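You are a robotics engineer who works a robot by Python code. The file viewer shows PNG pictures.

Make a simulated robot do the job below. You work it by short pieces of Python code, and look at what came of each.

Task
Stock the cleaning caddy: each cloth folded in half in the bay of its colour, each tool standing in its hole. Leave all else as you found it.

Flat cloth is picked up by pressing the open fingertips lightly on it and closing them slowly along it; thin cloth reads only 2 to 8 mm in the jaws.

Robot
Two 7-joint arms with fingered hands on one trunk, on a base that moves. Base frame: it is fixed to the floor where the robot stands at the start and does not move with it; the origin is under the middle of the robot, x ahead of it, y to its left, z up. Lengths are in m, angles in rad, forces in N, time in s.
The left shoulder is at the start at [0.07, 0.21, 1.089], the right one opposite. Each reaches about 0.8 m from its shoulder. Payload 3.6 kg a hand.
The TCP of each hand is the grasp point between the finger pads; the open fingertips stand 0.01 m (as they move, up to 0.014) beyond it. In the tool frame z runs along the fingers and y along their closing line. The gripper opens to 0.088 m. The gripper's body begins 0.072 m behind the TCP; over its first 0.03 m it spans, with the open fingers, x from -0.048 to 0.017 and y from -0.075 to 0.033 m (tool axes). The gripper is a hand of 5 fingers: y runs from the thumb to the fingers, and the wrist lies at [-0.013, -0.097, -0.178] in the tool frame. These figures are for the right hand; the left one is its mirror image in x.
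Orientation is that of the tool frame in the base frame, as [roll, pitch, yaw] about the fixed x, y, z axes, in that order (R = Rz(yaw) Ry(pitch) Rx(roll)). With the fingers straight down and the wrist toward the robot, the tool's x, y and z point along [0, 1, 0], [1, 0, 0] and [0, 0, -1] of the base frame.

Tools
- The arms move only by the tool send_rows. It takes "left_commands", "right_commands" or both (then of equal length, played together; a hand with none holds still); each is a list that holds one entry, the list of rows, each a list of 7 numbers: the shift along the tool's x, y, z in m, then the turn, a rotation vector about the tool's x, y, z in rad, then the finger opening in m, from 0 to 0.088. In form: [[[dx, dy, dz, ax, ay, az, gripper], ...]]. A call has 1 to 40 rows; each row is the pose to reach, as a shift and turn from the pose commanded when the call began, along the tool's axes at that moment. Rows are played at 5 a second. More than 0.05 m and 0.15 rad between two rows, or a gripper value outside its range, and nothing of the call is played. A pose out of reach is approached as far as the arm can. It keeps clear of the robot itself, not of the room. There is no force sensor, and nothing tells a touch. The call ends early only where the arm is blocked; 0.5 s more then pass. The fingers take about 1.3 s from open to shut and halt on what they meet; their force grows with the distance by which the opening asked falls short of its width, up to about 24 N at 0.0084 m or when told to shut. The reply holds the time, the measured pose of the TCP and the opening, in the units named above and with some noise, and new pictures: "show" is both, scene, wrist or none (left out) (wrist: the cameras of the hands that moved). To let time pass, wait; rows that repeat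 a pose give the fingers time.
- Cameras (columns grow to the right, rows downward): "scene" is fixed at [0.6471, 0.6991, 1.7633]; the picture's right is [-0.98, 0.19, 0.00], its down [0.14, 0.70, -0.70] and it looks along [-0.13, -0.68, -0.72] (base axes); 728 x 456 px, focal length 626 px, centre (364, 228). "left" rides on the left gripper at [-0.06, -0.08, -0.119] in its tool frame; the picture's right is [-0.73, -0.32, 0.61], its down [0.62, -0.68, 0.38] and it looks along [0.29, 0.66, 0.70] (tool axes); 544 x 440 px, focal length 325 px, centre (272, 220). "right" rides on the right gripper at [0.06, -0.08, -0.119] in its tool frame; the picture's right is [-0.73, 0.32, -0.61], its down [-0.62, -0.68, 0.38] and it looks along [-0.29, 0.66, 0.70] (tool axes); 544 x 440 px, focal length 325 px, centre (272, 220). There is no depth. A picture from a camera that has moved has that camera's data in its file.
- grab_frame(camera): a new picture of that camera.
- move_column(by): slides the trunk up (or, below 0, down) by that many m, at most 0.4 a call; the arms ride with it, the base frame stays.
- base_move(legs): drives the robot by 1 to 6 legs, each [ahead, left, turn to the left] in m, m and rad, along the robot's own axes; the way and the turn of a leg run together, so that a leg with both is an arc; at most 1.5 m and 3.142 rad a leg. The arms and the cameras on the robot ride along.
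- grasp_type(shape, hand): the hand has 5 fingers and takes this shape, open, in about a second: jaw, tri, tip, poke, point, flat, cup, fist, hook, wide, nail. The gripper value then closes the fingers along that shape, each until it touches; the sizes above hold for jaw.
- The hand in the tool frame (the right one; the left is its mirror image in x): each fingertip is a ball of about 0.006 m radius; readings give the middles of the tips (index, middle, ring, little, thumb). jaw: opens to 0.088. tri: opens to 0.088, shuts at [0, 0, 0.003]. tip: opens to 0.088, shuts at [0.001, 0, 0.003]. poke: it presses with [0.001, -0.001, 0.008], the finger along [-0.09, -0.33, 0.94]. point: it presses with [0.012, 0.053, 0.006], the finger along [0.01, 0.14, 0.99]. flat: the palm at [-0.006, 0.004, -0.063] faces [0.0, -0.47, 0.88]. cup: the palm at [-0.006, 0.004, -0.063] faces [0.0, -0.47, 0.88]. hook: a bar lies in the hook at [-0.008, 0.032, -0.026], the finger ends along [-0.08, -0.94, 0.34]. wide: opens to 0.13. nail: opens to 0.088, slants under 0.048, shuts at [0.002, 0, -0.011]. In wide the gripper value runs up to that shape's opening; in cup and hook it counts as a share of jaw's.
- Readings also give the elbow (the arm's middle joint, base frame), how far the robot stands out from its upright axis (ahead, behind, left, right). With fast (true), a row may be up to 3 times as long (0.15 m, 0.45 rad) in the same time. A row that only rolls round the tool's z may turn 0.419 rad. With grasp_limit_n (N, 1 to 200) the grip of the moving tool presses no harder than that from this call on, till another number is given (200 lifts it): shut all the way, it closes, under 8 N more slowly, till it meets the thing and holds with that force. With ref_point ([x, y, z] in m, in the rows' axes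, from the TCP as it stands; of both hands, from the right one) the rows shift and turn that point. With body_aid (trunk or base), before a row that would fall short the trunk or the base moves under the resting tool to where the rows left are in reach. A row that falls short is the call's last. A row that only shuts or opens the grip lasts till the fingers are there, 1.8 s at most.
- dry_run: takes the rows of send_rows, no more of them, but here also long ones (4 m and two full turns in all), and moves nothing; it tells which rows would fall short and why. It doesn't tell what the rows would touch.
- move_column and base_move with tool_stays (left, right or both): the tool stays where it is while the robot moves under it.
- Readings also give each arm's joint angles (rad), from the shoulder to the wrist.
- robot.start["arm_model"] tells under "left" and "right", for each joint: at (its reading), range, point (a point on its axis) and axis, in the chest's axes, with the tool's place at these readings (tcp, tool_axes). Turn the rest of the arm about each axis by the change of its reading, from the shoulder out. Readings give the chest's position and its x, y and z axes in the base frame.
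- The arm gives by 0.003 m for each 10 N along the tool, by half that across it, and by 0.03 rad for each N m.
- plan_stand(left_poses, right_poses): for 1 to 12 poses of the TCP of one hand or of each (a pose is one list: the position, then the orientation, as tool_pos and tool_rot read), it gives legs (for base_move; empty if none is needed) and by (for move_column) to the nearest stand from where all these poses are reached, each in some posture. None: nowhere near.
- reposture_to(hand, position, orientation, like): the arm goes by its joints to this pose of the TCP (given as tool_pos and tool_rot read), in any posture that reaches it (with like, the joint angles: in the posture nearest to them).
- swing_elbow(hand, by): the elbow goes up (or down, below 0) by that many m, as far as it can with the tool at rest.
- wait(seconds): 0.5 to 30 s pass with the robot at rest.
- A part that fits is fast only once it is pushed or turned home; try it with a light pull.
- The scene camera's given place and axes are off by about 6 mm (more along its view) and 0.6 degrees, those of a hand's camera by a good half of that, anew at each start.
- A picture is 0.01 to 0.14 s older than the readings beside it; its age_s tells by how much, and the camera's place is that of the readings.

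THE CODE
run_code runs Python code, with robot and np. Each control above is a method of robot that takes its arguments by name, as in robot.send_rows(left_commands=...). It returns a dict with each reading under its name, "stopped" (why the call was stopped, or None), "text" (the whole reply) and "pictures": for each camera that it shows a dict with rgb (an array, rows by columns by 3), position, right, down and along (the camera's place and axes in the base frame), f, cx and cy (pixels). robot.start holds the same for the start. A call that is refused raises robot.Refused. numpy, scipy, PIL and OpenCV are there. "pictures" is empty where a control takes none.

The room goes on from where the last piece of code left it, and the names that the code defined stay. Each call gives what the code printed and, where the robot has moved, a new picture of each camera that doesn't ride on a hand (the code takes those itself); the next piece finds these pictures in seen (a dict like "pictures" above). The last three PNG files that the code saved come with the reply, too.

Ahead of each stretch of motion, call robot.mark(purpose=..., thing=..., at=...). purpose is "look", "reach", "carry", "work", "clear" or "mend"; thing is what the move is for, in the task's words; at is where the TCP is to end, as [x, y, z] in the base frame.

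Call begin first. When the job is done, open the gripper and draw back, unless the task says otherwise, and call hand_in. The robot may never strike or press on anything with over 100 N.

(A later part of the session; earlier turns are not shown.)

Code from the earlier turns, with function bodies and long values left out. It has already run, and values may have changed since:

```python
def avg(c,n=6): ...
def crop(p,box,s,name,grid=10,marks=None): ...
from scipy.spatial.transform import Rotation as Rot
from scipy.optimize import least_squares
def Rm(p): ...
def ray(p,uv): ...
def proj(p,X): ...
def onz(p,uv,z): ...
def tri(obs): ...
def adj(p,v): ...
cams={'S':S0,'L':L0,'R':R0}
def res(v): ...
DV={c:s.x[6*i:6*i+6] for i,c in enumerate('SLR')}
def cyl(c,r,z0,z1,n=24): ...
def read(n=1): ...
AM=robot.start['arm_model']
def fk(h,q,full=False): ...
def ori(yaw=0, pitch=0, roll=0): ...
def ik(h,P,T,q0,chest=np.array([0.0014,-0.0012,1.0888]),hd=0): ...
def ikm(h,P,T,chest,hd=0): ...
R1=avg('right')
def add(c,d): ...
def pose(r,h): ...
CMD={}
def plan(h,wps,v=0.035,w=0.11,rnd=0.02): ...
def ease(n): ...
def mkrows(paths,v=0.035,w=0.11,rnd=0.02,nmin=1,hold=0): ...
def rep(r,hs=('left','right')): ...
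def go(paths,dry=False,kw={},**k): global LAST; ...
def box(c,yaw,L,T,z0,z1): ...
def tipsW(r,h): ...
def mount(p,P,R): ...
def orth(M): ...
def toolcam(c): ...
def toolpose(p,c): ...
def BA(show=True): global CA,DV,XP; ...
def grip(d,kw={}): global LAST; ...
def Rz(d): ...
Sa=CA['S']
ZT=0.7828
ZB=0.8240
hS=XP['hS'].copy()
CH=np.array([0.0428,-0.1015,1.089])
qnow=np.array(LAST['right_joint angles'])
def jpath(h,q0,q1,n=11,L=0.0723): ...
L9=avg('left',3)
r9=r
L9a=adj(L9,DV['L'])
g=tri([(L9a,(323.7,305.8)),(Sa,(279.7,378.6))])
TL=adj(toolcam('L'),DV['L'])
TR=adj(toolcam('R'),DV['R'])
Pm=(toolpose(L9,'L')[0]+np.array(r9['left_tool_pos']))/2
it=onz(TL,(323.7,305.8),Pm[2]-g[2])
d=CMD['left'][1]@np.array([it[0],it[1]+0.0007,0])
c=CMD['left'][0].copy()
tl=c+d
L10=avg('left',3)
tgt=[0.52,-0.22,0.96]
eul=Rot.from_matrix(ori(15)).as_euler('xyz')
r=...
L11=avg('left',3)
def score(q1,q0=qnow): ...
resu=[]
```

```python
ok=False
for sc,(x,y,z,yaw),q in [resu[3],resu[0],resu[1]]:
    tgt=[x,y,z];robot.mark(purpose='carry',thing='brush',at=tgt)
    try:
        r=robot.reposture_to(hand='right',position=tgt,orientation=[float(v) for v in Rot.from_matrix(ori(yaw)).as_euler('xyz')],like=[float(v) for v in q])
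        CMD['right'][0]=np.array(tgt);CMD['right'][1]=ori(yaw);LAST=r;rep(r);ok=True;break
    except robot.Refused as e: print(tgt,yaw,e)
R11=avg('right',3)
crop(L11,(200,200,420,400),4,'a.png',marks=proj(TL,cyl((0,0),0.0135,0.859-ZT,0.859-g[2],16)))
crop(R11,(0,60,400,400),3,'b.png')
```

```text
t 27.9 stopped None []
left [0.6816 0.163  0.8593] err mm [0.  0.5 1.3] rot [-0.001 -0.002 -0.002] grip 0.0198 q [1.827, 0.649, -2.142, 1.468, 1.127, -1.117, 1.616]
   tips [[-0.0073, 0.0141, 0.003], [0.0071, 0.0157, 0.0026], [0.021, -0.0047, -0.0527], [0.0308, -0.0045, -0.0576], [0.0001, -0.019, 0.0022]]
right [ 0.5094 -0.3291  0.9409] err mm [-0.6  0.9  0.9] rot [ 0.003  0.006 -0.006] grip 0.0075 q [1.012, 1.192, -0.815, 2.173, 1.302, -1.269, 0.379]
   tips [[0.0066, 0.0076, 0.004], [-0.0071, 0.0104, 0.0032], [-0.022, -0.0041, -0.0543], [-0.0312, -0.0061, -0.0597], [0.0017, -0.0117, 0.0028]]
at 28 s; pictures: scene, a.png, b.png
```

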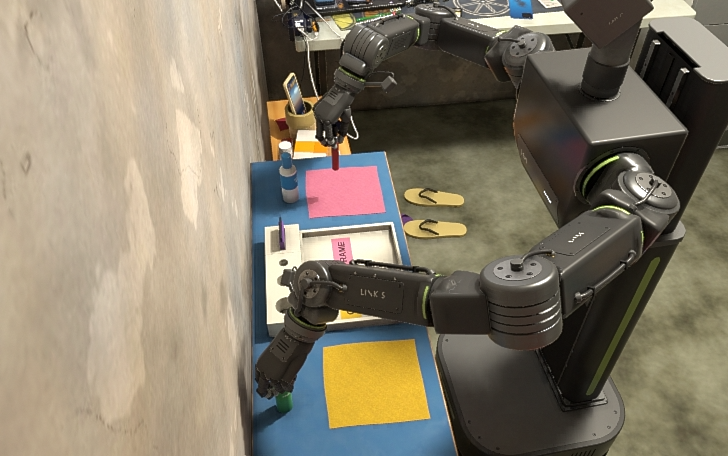

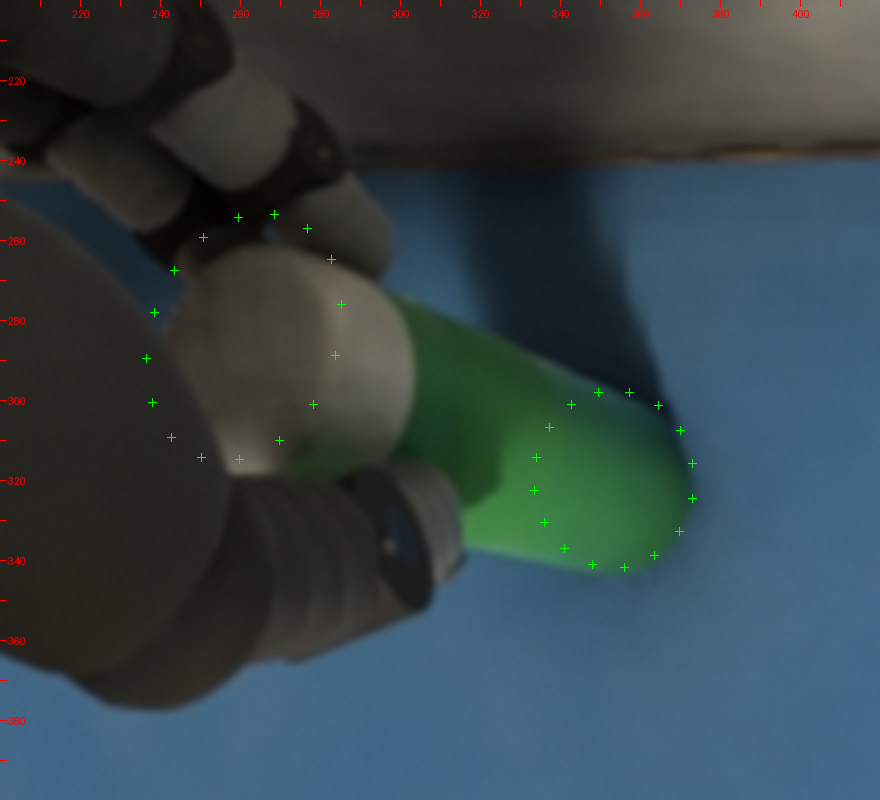

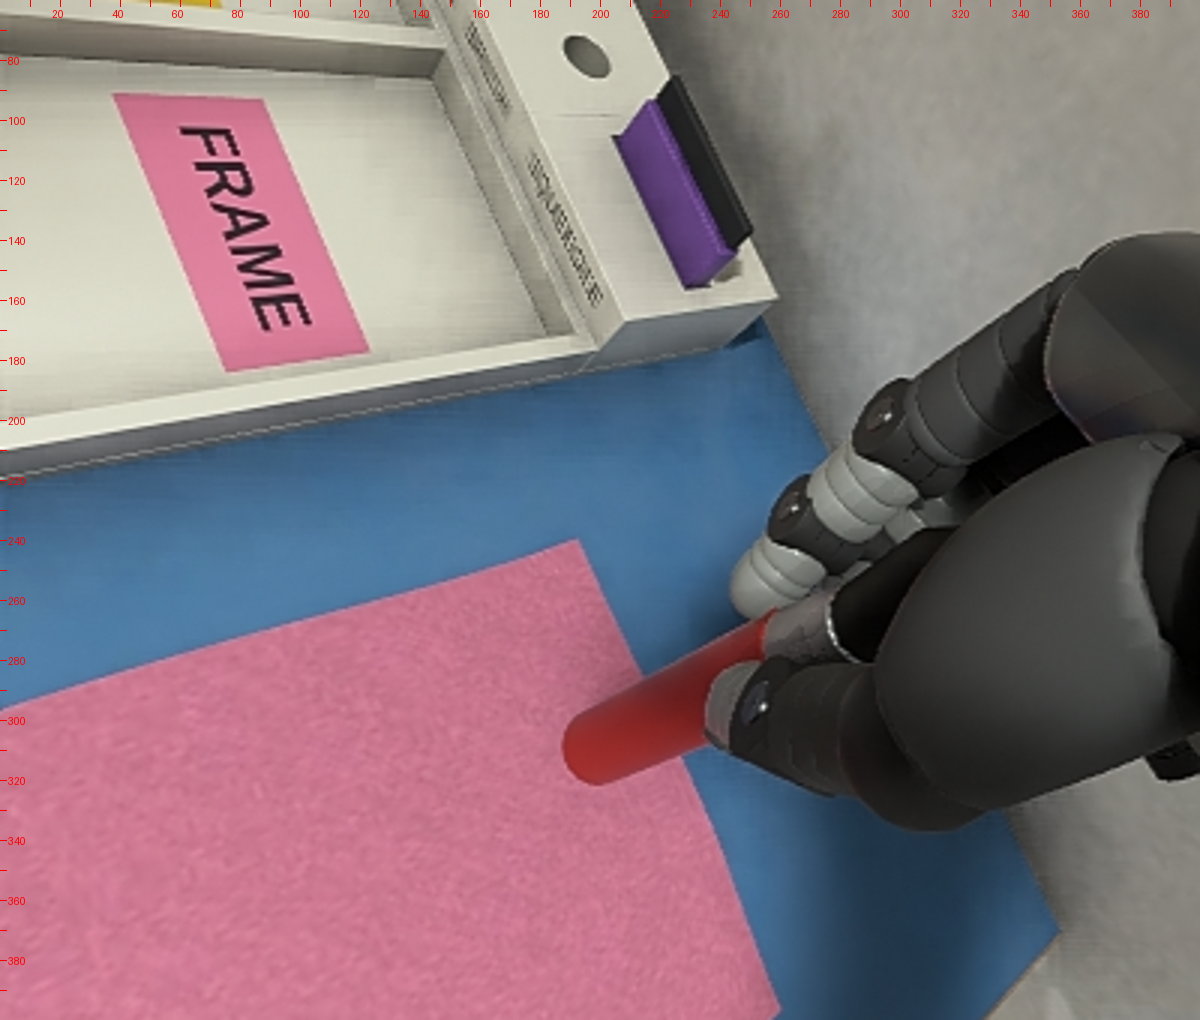

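```python
bb=onz(TR,(199.6,309),0.0723);print('brush bottom in tool',bb)
Rr=ori(20);tr=np.r_[hS[:2],0]-Rr@np.array([bb[0],bb[1],0])+[0.0008,-0.0007,0];tr[2]=0.9025
pr={'right':[((0.545,-0.22,0.94),ori(25)),((0.61,-0.135,0.93),Rr),(tr+[0,0,0.016],),(tr,)]}
go(pr,dry=True,v=0.026)
robot.mark(purpose='carry',thing='brush',at=[float(x) for x in tr])
r=go(pr,v=0.026);r12=r
R12=avg('right');S12=avg('scene')
crop(R12,(150,240,290,360),8,'a.png',5);crop(S12,(260,205,320,285),12,'b.png',5);crop(R12,(0,0,544,440),2,'c.png',20)
```

```text
brush bottom in tool [-0.0031 -0.001   0.0723]
13 rows every row is in reach
right fingertips at the last pose, as now bent (base frame): [[0.655, -0.111, 0.898], [0.662, -0.123, 0.899], [0.653, -0.141, 0.957], [0.656, -0.151, 0.961], [0.638, -0.123, 0.899]]
t 31.7 stopped None []
right [ 0.6501 -0.1203  0.9036] err mm [ 0.4 -0.4  1.1] rot [-0.002 -0.004  0.001] grip 0.0088 q [1.511, 0.426, -1.508, 1.527, 1.044, -1.143, 0.84]
   tips [[0.0078, 0.0074, 0.0036], [-0.0076, 0.0109, 0.0028], [-0.022, -0.0041, -0.0543], [-0.0312, -0.0061, -0.0597], [0.0003, -0.0106, 0.0019]]
at 32 s; pictures: scene, a.png, b.png, c.png
```

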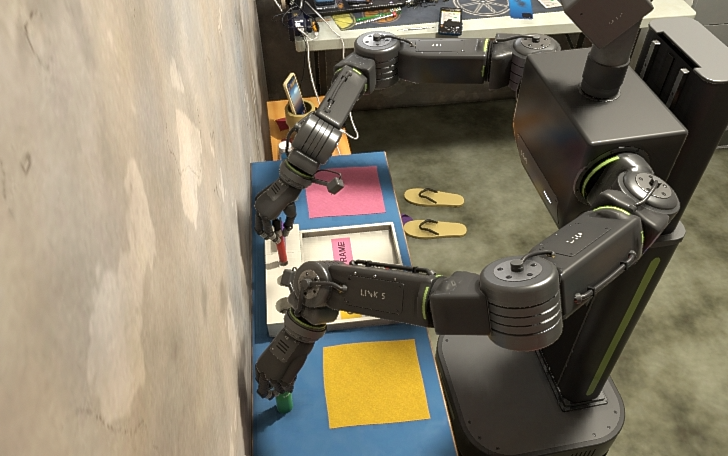

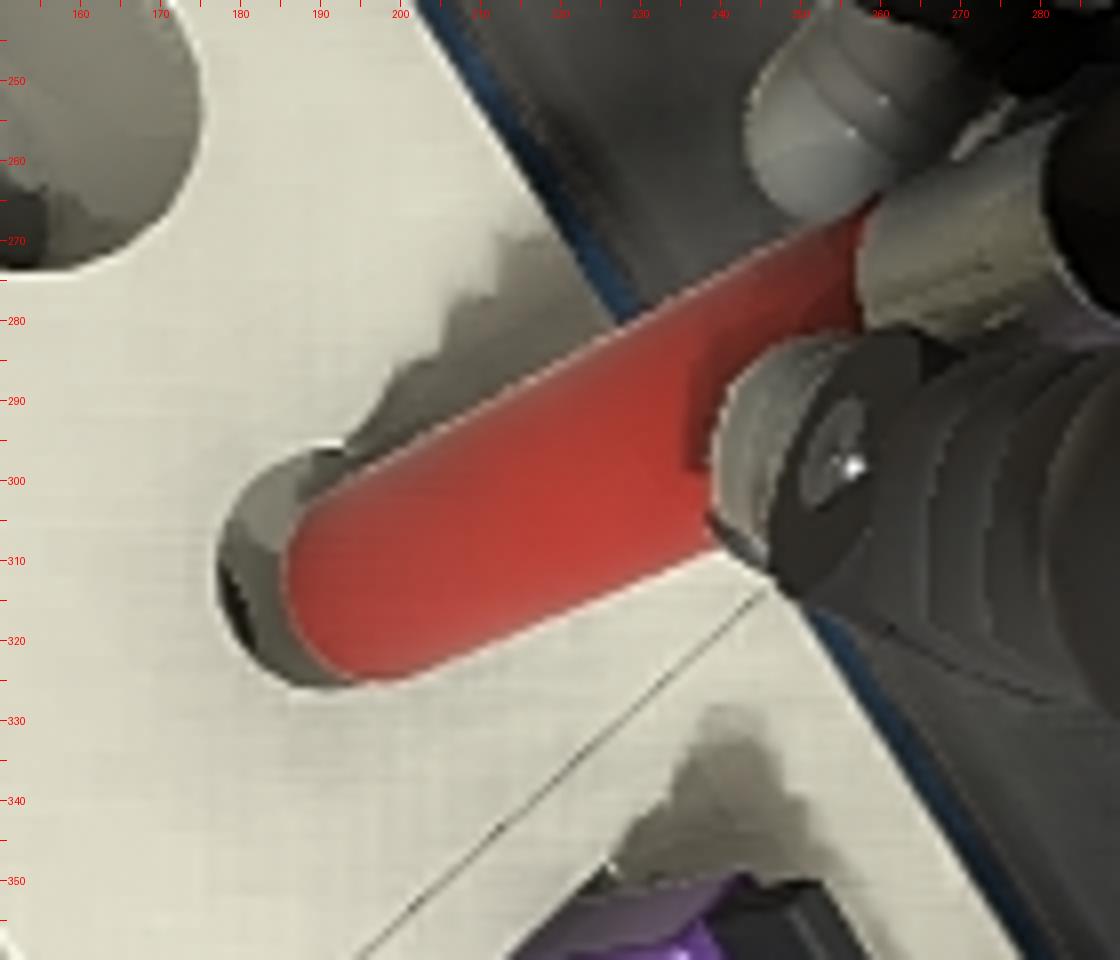

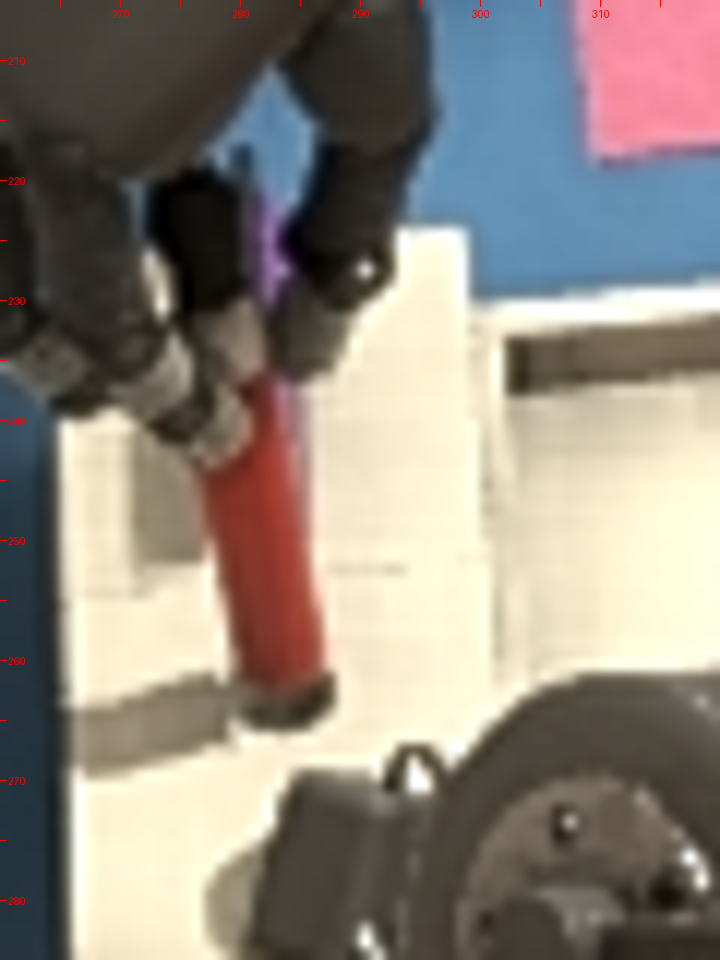

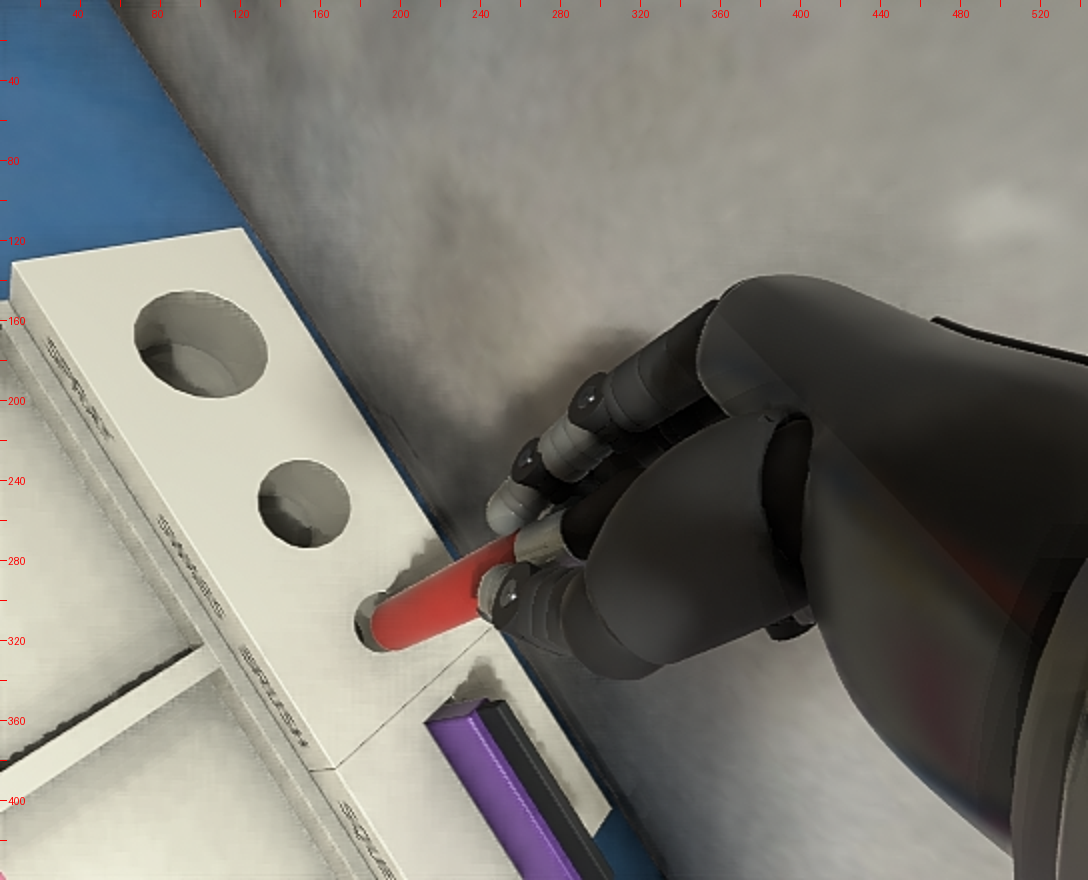

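```python
def circ(c,r,n=72,ax=None):
    a=np.linspace(0,2*np.pi,n,endpoint=False)
    if ax is None: ax=np.array([0,0,1.])
    u=np.cross(ax,[0,1,0]);u/=np.linalg.norm(u);v=np.cross(ax,u)
    return np.array(c)+r*(np.cos(a)[:,None]*u+np.sin(a)[:,None]*v)
def dcurve(pts,curve):
    A=curve;B=np.roll(curve,-1,0);out=[]
    for p in pts:
        t=np.clip(((p-A)*(B-A)).sum(1)/((B-A)**2).sum(1),0,1);D=p-A-t[:,None]*(B-A);k=np.argmin((D**2).sum(1))
        e=(B-A)[k];out.append((e[0]*D[k,1]-e[1]*D[k,0])/np.linalg.norm(e))
    return np.array(out)
def fithole(p,pts,c0,r0,fixr=False):
    def f(v): return np.r_[dcurve(pts,proj(p,circ([v[0],v[1],c0[2]],v[2]))),(v[2]-r0)/(1e-5 if fixr else 0.002)]
    s=least_squares(f,[c0[0],c0[1],r0],x_scale=1e-3,diff_step=None);return s.x,np.abs(s.fun[:-1]).max()
def fitcyl(obs,b0,r0,zsig=0.0008,top=None,rsig=0.0005):
    # obs: list of (cam, arc points, side points); params: bottom xyz, tilt x,y, radius
    def f(v):
        b=v[:3];ax=np.array([v[3],v[4],1.]);ax/=np.linalg.norm(ax);out=[]
        for p,arc,side in obs:
            if len(arc): out+=list(dcurve(arc,proj(p,circ(b,v[5],ax=ax)))/0.35)
            for uv in side:
                d=ray(p,uv);n=np.cross(d,ax);n/=np.linalg.norm(n)
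                out.append((abs((b-p['position'])@n)-v[5])*p['f']/np.linalg.norm(b-p['position'])/0.35)
        out+=[(v[2]-b0[2])/zsig,v[3]/0.05,v[4]/0.05,(v[5]-r0)/rsig]
        if top is not None: out+=list(((b+ax*(top[2]-b[2])/ax[2])[:2]-top[:2])/0.001)
        return np.array(out)
    s=least_squares(f,np.r_[b0,0,0,r0],x_scale=[1e-3]*3+[.01,.01,1e-3]);return s.x,np.sqrt(np.diag(np.linalg.inv(s.jac.T@s.jac))),np.abs(s.fun).max()
def px(l,box,s): return np.array(l,float)/s+box
cams['R12']=R12
add('R12',{'bl++':(121.5,113.6),'bl-+':(6,131.3)})
R12a=adj(R12,DV['R'])
hp=px([(335,447),(300,452),(260,474),(232,515),(217,570),(228,630),(262,673),(315,688),(345,686)],(150,240),8)
print('hole',fithole(R12a,hp,hS,0.0088),hS)
Pt,Rt=toolpose(R12,'R');print(Pt)
arc=px([(300,513),(287,545),(283,580),(292,625),(320,663),(360,681),(390,681)],(150,240),8)
side=px([(340,486),(620,331),(800,238),(450,662),(700,555)],(150,240),8)
sarc=px([(250,682),(275,688),(305,683)],(260,205),12);sside=px([(205,510),(228,620),(296,440),(323,630)],(260,205),12)
b0=np.r_[hS[:2],0.9036-0.0723]
print(fitcyl([(R12a,arc,side)],b0,0.0075,top=Pt+Rt@[-0.002,-0.001,0]))
print(fitcyl([(R12a,arc,side),(Sa,sarc,sside)],b0,0.0075,zsig=0.002))
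print(proj(Sa,hS))
```

```text
hole (array([ 0.6503, -0.1219,  0.0094]), np.float64(0.6003156318996985)) [ 0.649  -0.1225  0.8241]
[ 0.6515 -0.1199  0.9037]
(array([ 0.6492, -0.1239,  0.8313,  0.0266,  0.0202,  0.0078]), array([0.0004, 0.0002, 0.0008, 0.014 , 0.0046, 0.0001]), np.float64(0.9333437809647269))
(array([ 0.6487, -0.1238,  0.8324,  0.0157,  0.0226,  0.0077]), array([0.0003, 0.0001, 0.0006, 0.0127, 0.0046, 0.0001]), np.float64(1.0055915061802383))
[283.7262 262.691 ]
at 32 s; pictures: none, as the robot has not moved
```

```python
c=CMD['right'][0].copy();d=np.array([0.0007,0.0018,0])
robot.mark(purpose='carry',thing='brush',at=[float(x) for x in c+d+[0,0,-0.016]])
r=go({'right':[(c+d+[0,0,-0.003],),(c+d+[0,0,-0.016],)]},v=0.005,rnd=0.001)
R13=avg('right',3);crop(R13,(150,240,290,360),7,'a.png',5)
```

```text
t 33.1 stopped None []
right [ 0.6501 -0.1173  0.8895] err mm [-0.3  0.8  3. ] rot [ 0.    -0.006  0.002] grip 0.0097 q [1.487, 0.417, -1.517, 1.518, 1.016, -1.124, 0.852]
   tips [[0.0063, 0.005, 0.0018], [-0.0076, 0.0109, 0.0028], [-0.022, -0.0041, -0.0543], [-0.0312, -0.0061, -0.0597], [0.0006, -0.0098, 0.002]]
at 33 s; pictures: scene, a.png
```

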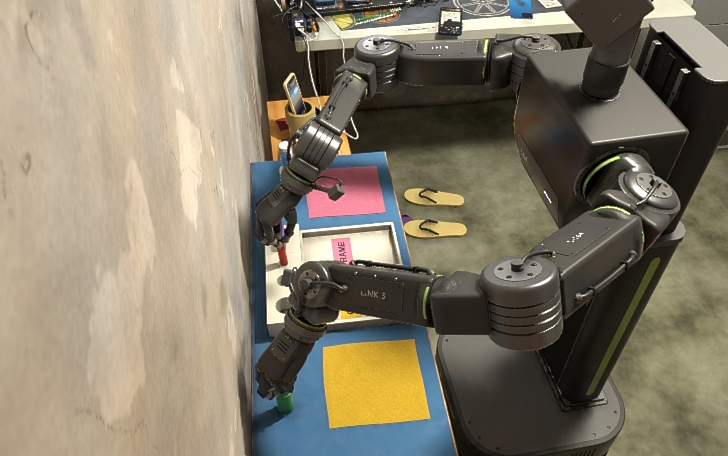

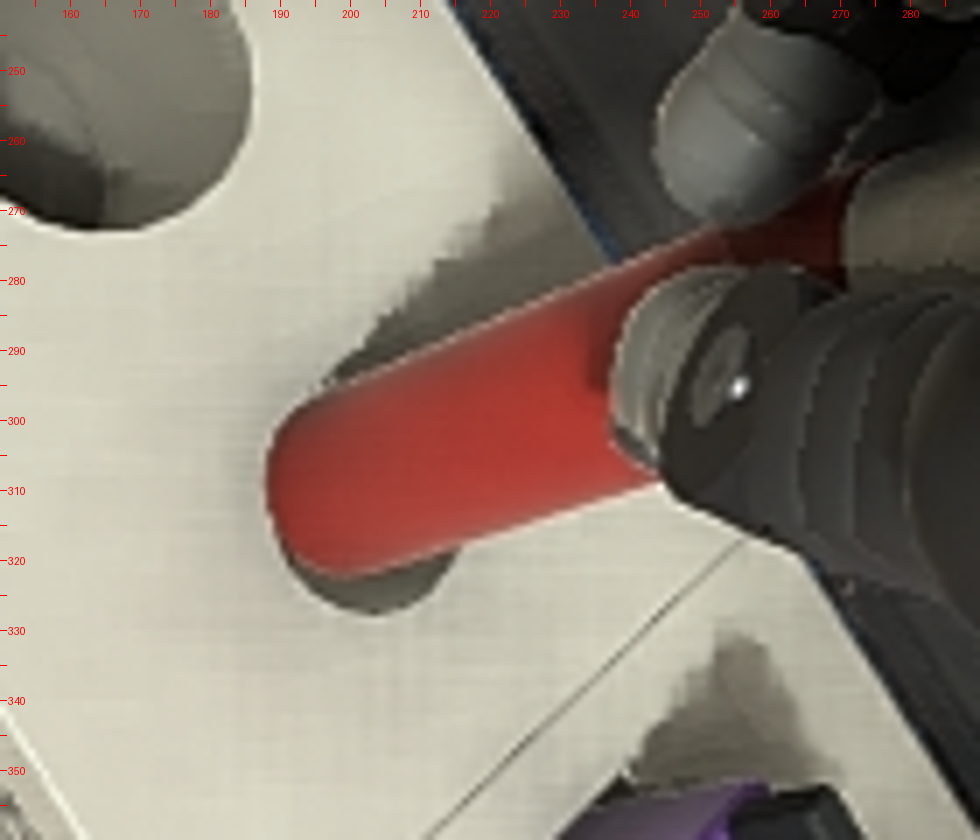

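```python
R13=avg('right');S13=avg('scene');crop(R13,(175,265,255,345),13,'a.png',5);crop(S13,(260,205,320,285),12,'b.png',5);crop(R13,(40,100,240,300),5,'c.png')
```

```text
at 33 s; pictures: a.png, b.png, c.png
```

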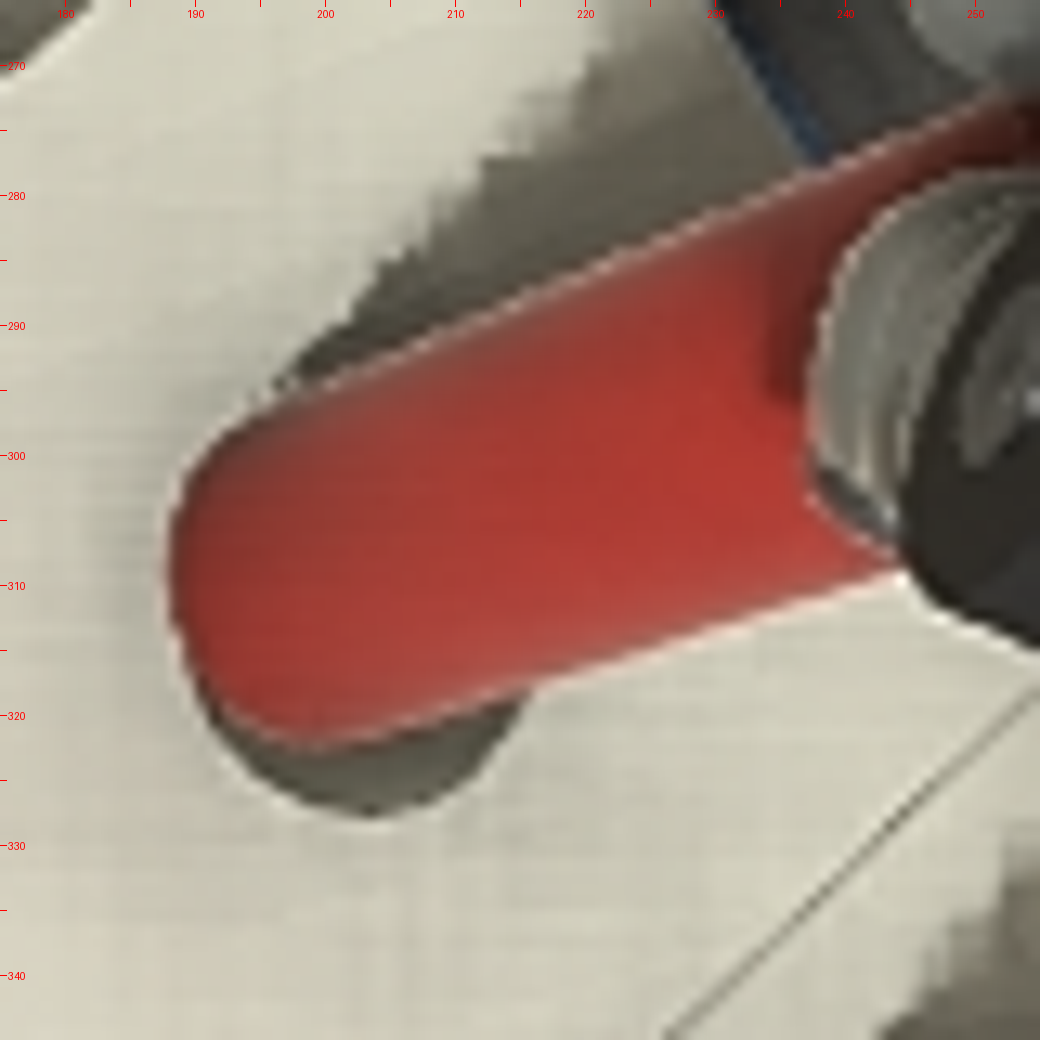

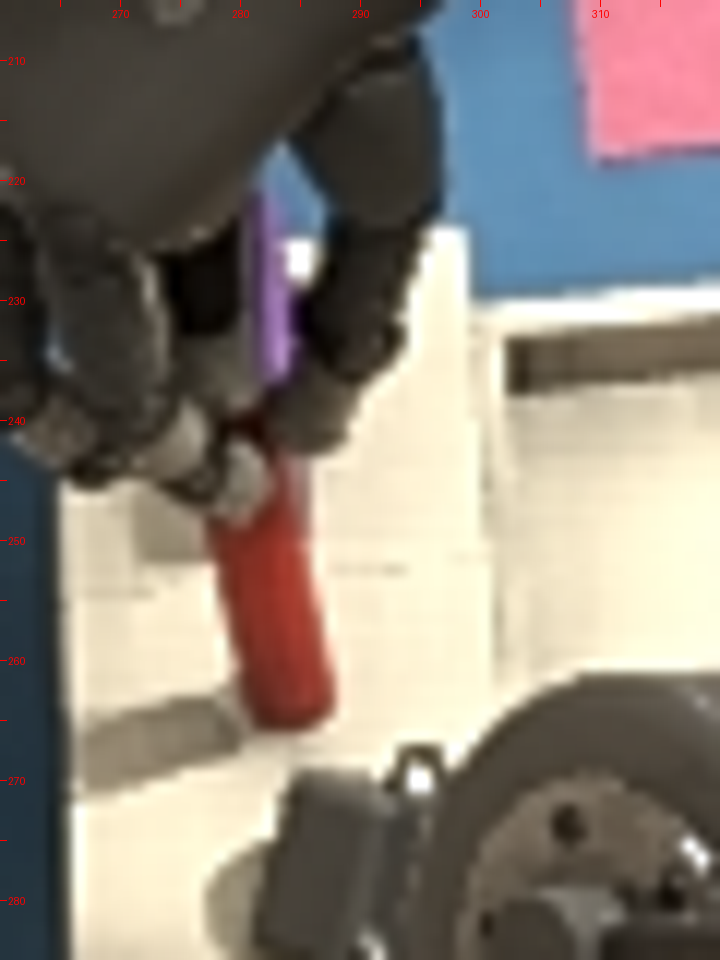

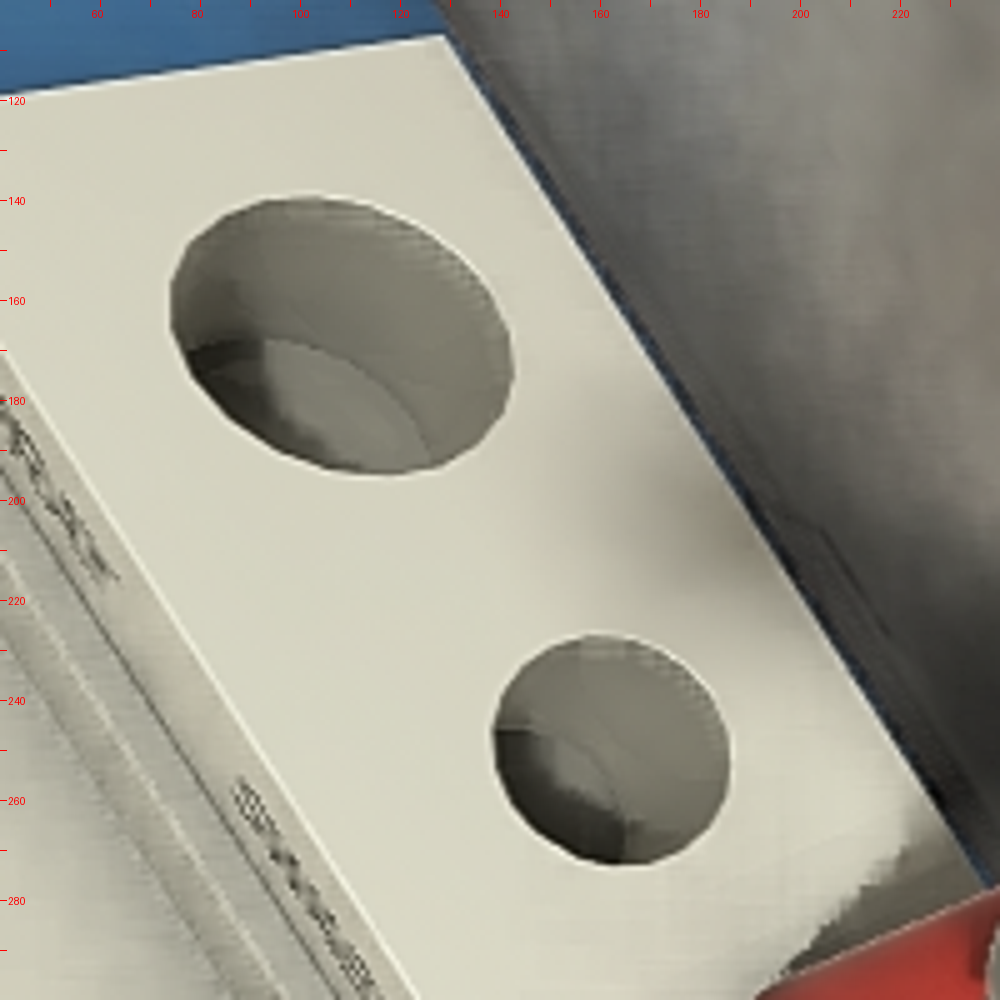

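```python
R13a=adj(R13,DV['R']);B=(175,265)
hp=px([(168,570),(178,640),(212,722),(270,785),(365,818),(450,792),(505,742),(528,697)],B,13)
print('hole',fithole(R13a,hp,hS,0.0092),fithole(R13a,hp,hS,0.0092,True),hS)
Pt,Rt=toolpose(R13,'R');print(Pt)
mp=px([(605,633),(680,660),(722,715),(731,770),(705,830),(630,866),(560,848),(508,795),(492,735),(520,670)],(40,100),5)
print('mid',fithole(R13a,mp,XP['hM'],0.015),XP['hM'])
lp=px([(305,195),(410,222),(490,295),(515,365),(480,445),(385,476),(290,455),(205,390),(169,305),(210,225)],(40,100),5)
print('large',fithole(R13a,lp,XP['hL'],0.019),XP['hL'])
arc=px([(235,425),(190,480),(169,560),(185,650),(230,715),(300,748)],B,13)
side=px([(330,383),(600,268),(820,165),(990,92),(400,730),(530,690),(880,572)],B,13)
sside=px([(212,560),(237,670),(305,540),(332,660)],(260,205),12)
b0=np.r_[hS[:2],ZB]
print(fitcyl([(R13a,arc,side)],b0,0.0077,top=Pt+Rt@[-0.002,-0.001,0]))
print(fitcyl([(R13a,arc,side),(Sa,[],sside)],b0,0.0077,zsig=0.001))
```

```text
hole (array([ 0.6482, -0.1215,  0.0097]), np.float64(0.3758810054705706)) (array([ 0.6477, -0.1219,  0.0092]), np.float64(1.0501010949206075)) [ 0.649  -0.1225  0.8241]
[ 0.6495 -0.1166  0.8907]
mid (array([ 0.6511, -0.0768,  0.0149]), np.float64(0.31543458174221334)) [ 0.6518 -0.0778  0.8239]
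large (array([ 0.6549, -0.0169,  0.0193]), np.float64(0.3467239988728851)) [ 0.6556 -0.0182  0.8237]
(array([ 0.6473, -0.1193,  0.8241,  0.0219, -0.0238,  0.0079]), array([0.0005, 0.0002, 0.0008, 0.0149, 0.0056, 0.0001]), np.float64(2.040537667141462))
(array([ 0.6476, -0.1194,  0.8233,  0.0558, -0.0353,  0.008 ]), array([0.0004, 0.0002, 0.0007, 0.0176, 0.0065, 0.0001]), np.float64(1.1151638057951614))
at 33 s; pictures: none, as the robot has not moved
```

```python
c=CMD['right'][0].copy();d=np.array([0.0007,-0.002,0.004])
robot.mark(purpose='mend',thing='brush',at=[float(x) for x in c+d])
r=go({'right':[(c+[0,0,0.003],),(c+d,)]},v=0.003,rnd=0.001)
R14=avg('right');S14=avg('scene');crop(R14,(175,265,255,345),13,'a.png',5);crop(S14,(260,205,320,285),12,'b.png',5)
print(toolpose(R14,'R')[0])
```

```text
t 33.9 stopped None []
right [ 0.6504 -0.1209  0.8901] err mm [-0.7 -0.8 -0.4] rot [-0.003 -0.004  0.001] grip 0.0093 q [1.489, 0.422, -1.513, 1.517, 1.023, -1.124, 0.841]
   tips [[0.007, 0.0047, 0.0026], [-0.007, 0.011, 0.0034], [-0.022, -0.0041, -0.0543], [-0.0312, -0.0061, -0.0597], [0.0024, -0.0106, 0.0022]]
[ 0.6527 -0.1207  0.8911]
at 34 s; pictures: scene, a.png, b.png
```

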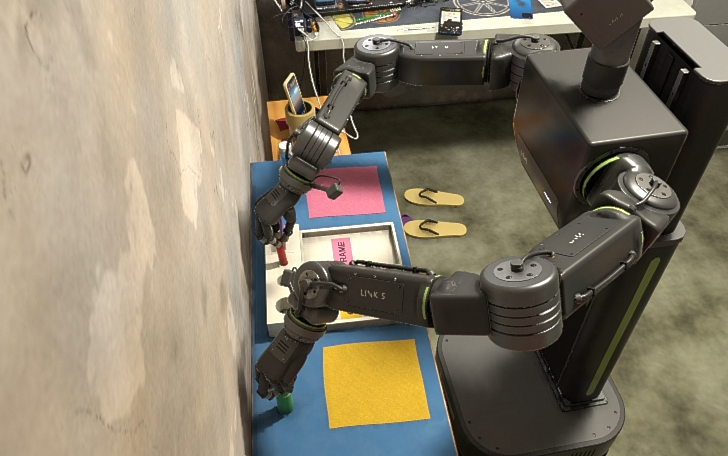

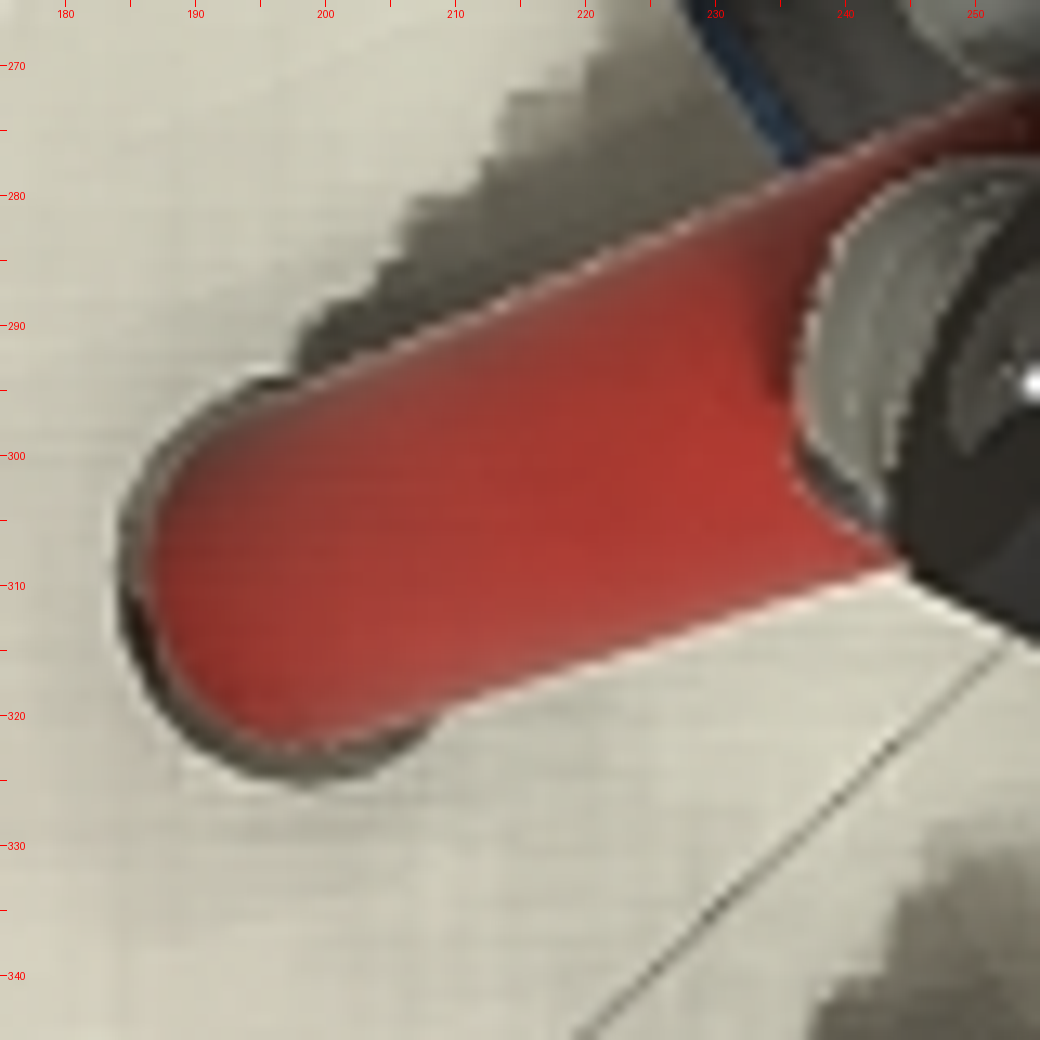

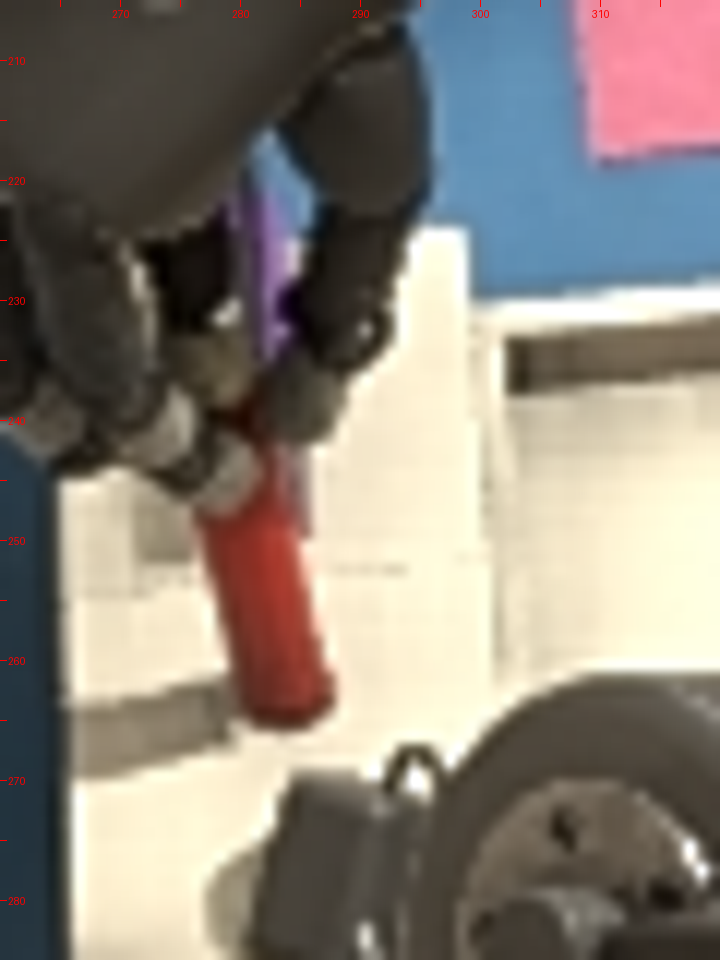

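```python
c=CMD['right'][0].copy()
robot.mark(purpose='carry',thing='brush',at=[float(x) for x in c+[-0.001,0.0005,-0.034]])
r=go({'right':[(c+[0,0,-0.012],)]},v=0.005)
R15=avg('right',2);crop(R15,(170,240,300,350),7,'a.png',5)
```

```text
t 35.1 stopped None []
right [ 0.6519 -0.1205  0.8792] err mm [ 0.8 -0.4  0.7] rot [-0.003 -0.004  0.001] grip 0.0076 q [1.485, 0.422, -1.543, 1.515, 1.014, -1.1, 0.859]
   tips [[0.0073, 0.0037, 0.0017], [-0.007, 0.011, 0.0034], [-0.022, -0.0041, -0.0543], [-0.0312, -0.0061, -0.0597], [0.0014, -0.0105, 0.0024]]
at 35 s; pictures: scene, a.png
```

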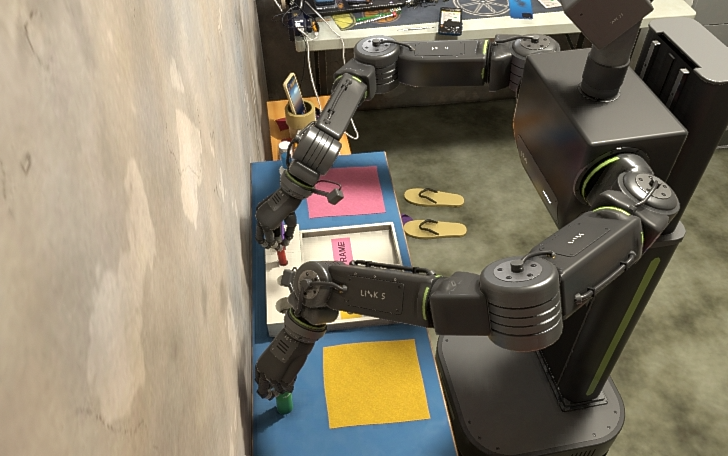

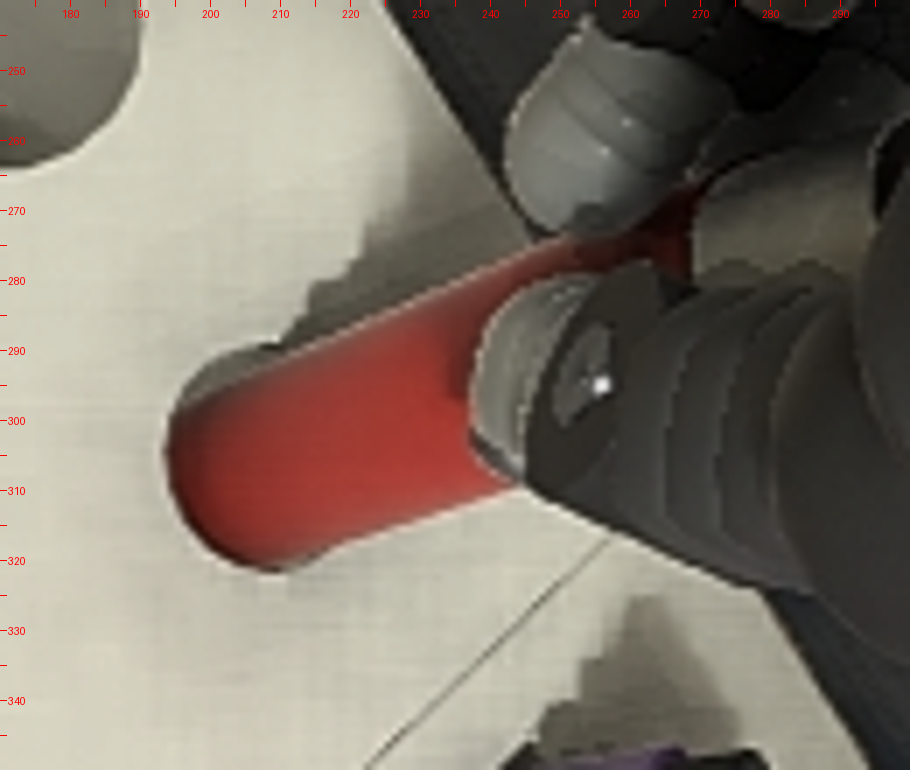

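```python
c=CMD['right'][0].copy()
r=go({'right':[(c+[-0.0015,0.001,-0.022],)]},v=0.008)
R15=avg('right',2);crop(R15,(170,220,320,350),5,'a.png',5)
robot.mark(purpose='clear',thing='brush',at=[float(x) for x in CMD['right'][0]])
r=grip({'right':0.032})
R16=avg('right',2);crop(R16,(170,220,320,350),5,'b.png',5)
print('spray',XP['cap'],onz(CA['R5'],(225.5,228),ZT),onz(CA['R1'],(96,138.5),ZT),onz(Sa,(290.8,197.5),ZT))
SP=np.array([0.613,-0.349])
crop(R1,(70,55,150,165),9,'c.png',marks=proj(CA['R1'],np.r_[cyl(SP,0.0175,ZT,0.868,16),cyl(SP,0.0105,0.878,0.906,16)]))
```

```text
t 36.3 stopped None []
right [ 0.6496 -0.1187  0.8566] err mm [0.  0.4 0.1] rot [-0.003 -0.004  0.001] grip 0.0088 q [1.445, 0.417, -1.557, 1.511, 0.97, -1.073, 0.878]
   tips [[0.0063, 0.0043, 0.0012], [-0.007, 0.011, 0.0034], [-0.022, -0.0041, -0.0543], [-0.0312, -0.0061, -0.0597], [0.0004, -0.0105, 0.0027]]
t 38.1 stopped None []
right [ 0.6496 -0.1186  0.8568] err mm [0.  0.5 0.3] rot [-0.003 -0.004  0.001] grip 0.0325 q [1.445, 0.417, -1.557, 1.511, 0.97, -1.072, 0.878]
   tips [[0.007, 0.0219, 0.0033], [-0.0068, 0.0215, 0.0046], [-0.0208, -0.0062, -0.0471], [-0.0309, -0.0066, -0.0535], [0.0003, -0.0229, 0.0018]]
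spray [ 0.6121 -0.3495  0.9062] [ 0.6175 -0.3526  0.7828] [ 0.6186 -0.3476  0.7828] [ 0.6134 -0.3506  0.7828]
at 38 s; pictures: scene, a.png, b.png, c.png
```

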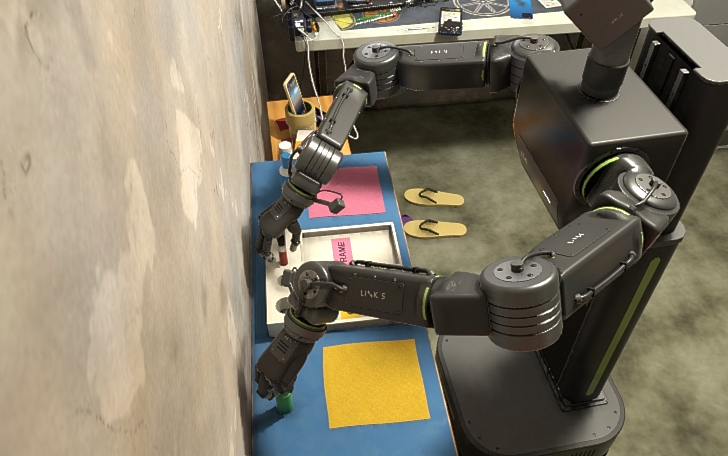

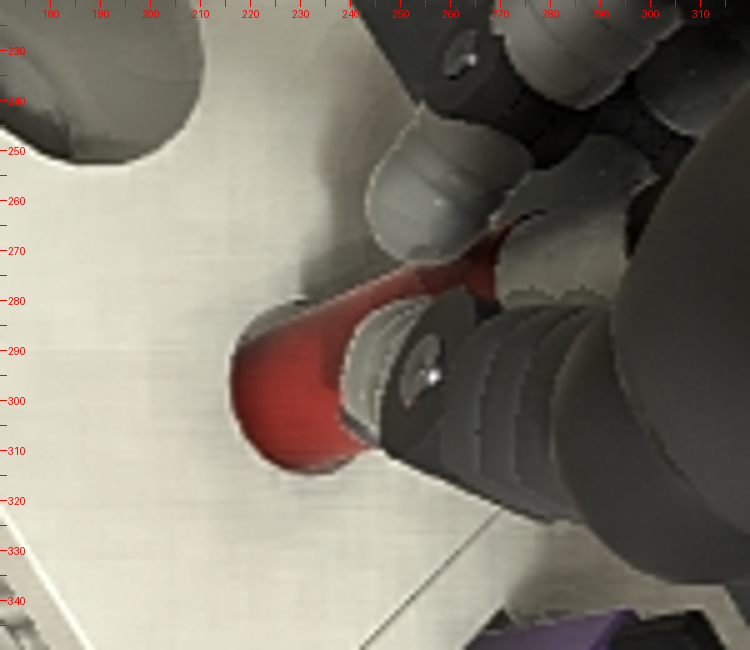

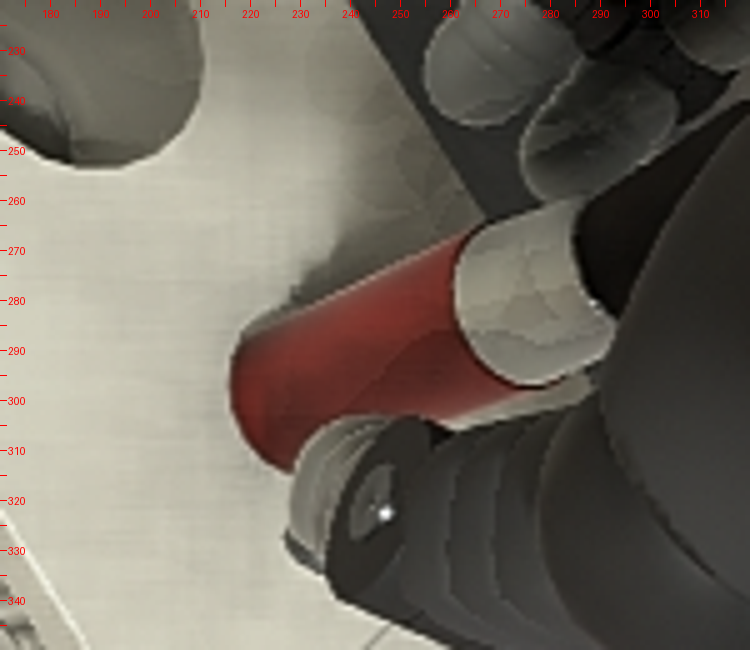

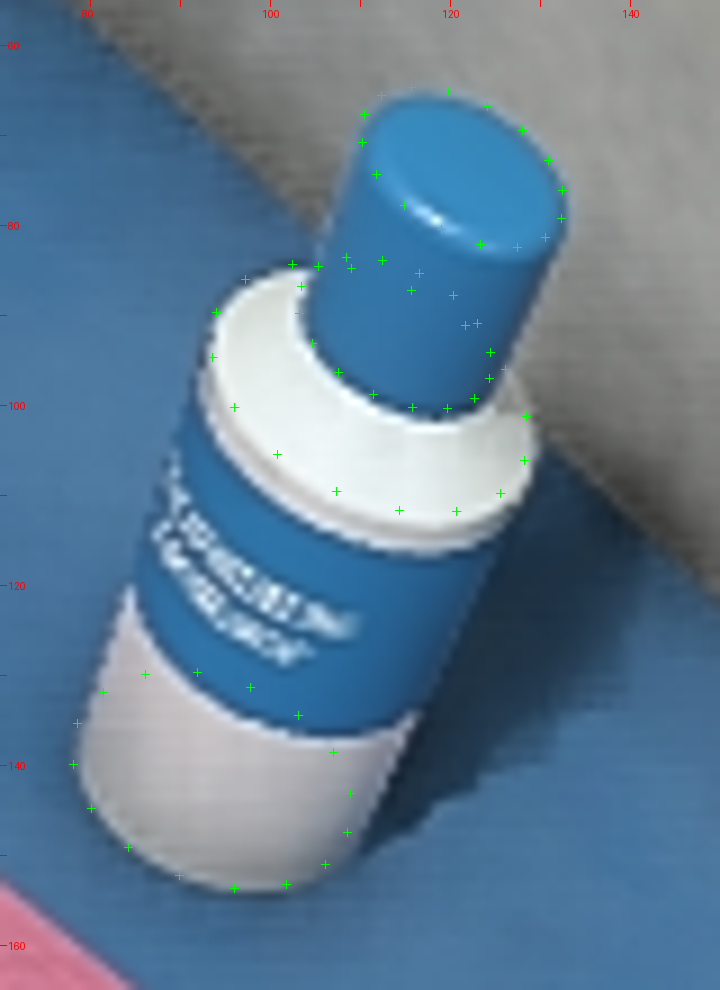

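```python
SP=np.array([0.6128,-0.3495]);hM=XP['hM'].copy()
cl=CMD['left'][0].copy();cr=CMD['right'][0].copy()
tr=np.r_[SP,0.925];tl=np.r_[hM[:2],0.9055]+[0.002,0,0]
path={'right':[(cr+[0,0,0.075],),((0.62,-0.25,0.955),ori(32),0.046),(tr+[0,0,0.025],ori(40),0.054),(tr,)],
      'left':[(cl+[-0.003,0,0.06],),((0.662,0.08,0.928),ori(22)),(tl+[0,0.02,0.02],ori(0)),(tl+[0,0,0.012],),(tl,)]}
rows,end=mkrows(path,v=0.026)
print([round(float(np.linalg.norm(CMD['left'][0]+CMD['left'][1]@a[:3]-CMD['right'][0]-CMD['right'][1]@b[:3])),3) for a,b in zip(rows['left_commands'][0],rows['right_commands'][0])])
txt=robot.dry_run(**rows)['text'];print(txt)
if txt.startswith('every'):
    robot.mark(purpose='carry',thing='swab tube',at=[float(x) for x in tl])
    r=go(path,v=0.026);r17=r
    L17=avg('left');R17=avg('right');S17=avg('scene')
    crop(L17,(270,250,410,370),8,'a.png',5);crop(S17,(255,225,320,305),12,'b.png',5);crop(R17,(60,0,360,400),3,'c.png',marks=proj(adj(R17,DV['R']),np.r_[cyl(SP,0.0178,ZT,0.866,16),cyl(SP,0.0105,0.877,0.906,16)]))
```

```text
[0.283, 0.283, 0.281, 0.276, 0.274, 0.276, 0.277, 0.278, 0.28, 0.281, 0.283, 0.284, 0.285, 0.276, 0.275]
every row is in reach
left fingertips at the last pose, as now bent (base frame): [[0.667, -0.085, 0.904], [0.669, -0.07, 0.904], [0.648, -0.057, 0.959], [0.648, -0.048, 0.964], [0.634, -0.078, 0.904]]
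right fingertips at the last pose, as now bent (base frame): [[0.625, -0.33, 0.922], [0.634, -0.341, 0.921], [0.622, -0.369, 0.972], [0.628, -0.377, 0.978], [0.595, -0.364, 0.923]]
t 42.4 stopped None []
right [ 0.6121 -0.3489  0.925 ] err mm [-0.7  0.6  0. ] rot [ 0.001  0.003 -0.003] grip 0.0522 q [1.464, 1.044, -1.379, 1.66, 1.587, -1.031, -0.101]
   tips [[0.0071, 0.0315, 0.0028], [-0.0071, 0.0318, 0.0035], [-0.0212, -0.0058, -0.0465], [-0.0313, -0.0073, -0.0526], [0.0001, -0.033, 0.0021]]
left [ 0.6535 -0.0783  0.9051] err mm [-0.3 -0.5 -0.4] rot [-0.     0.001  0.001] grip 0.0188 q [1.855, 0.302, -1.983, 1.513, 1.204, -1.061, 1.384]
   tips [[-0.0068, 0.0122, 0.003], [0.0078, 0.0151, 0.0027], [0.021, -0.0047, -0.0527], [0.0308, -0.0045, -0.0576], [0.0008, -0.019, 0.0035]]
at 42 s; pictures: scene, a.png, b.png, c.png
```

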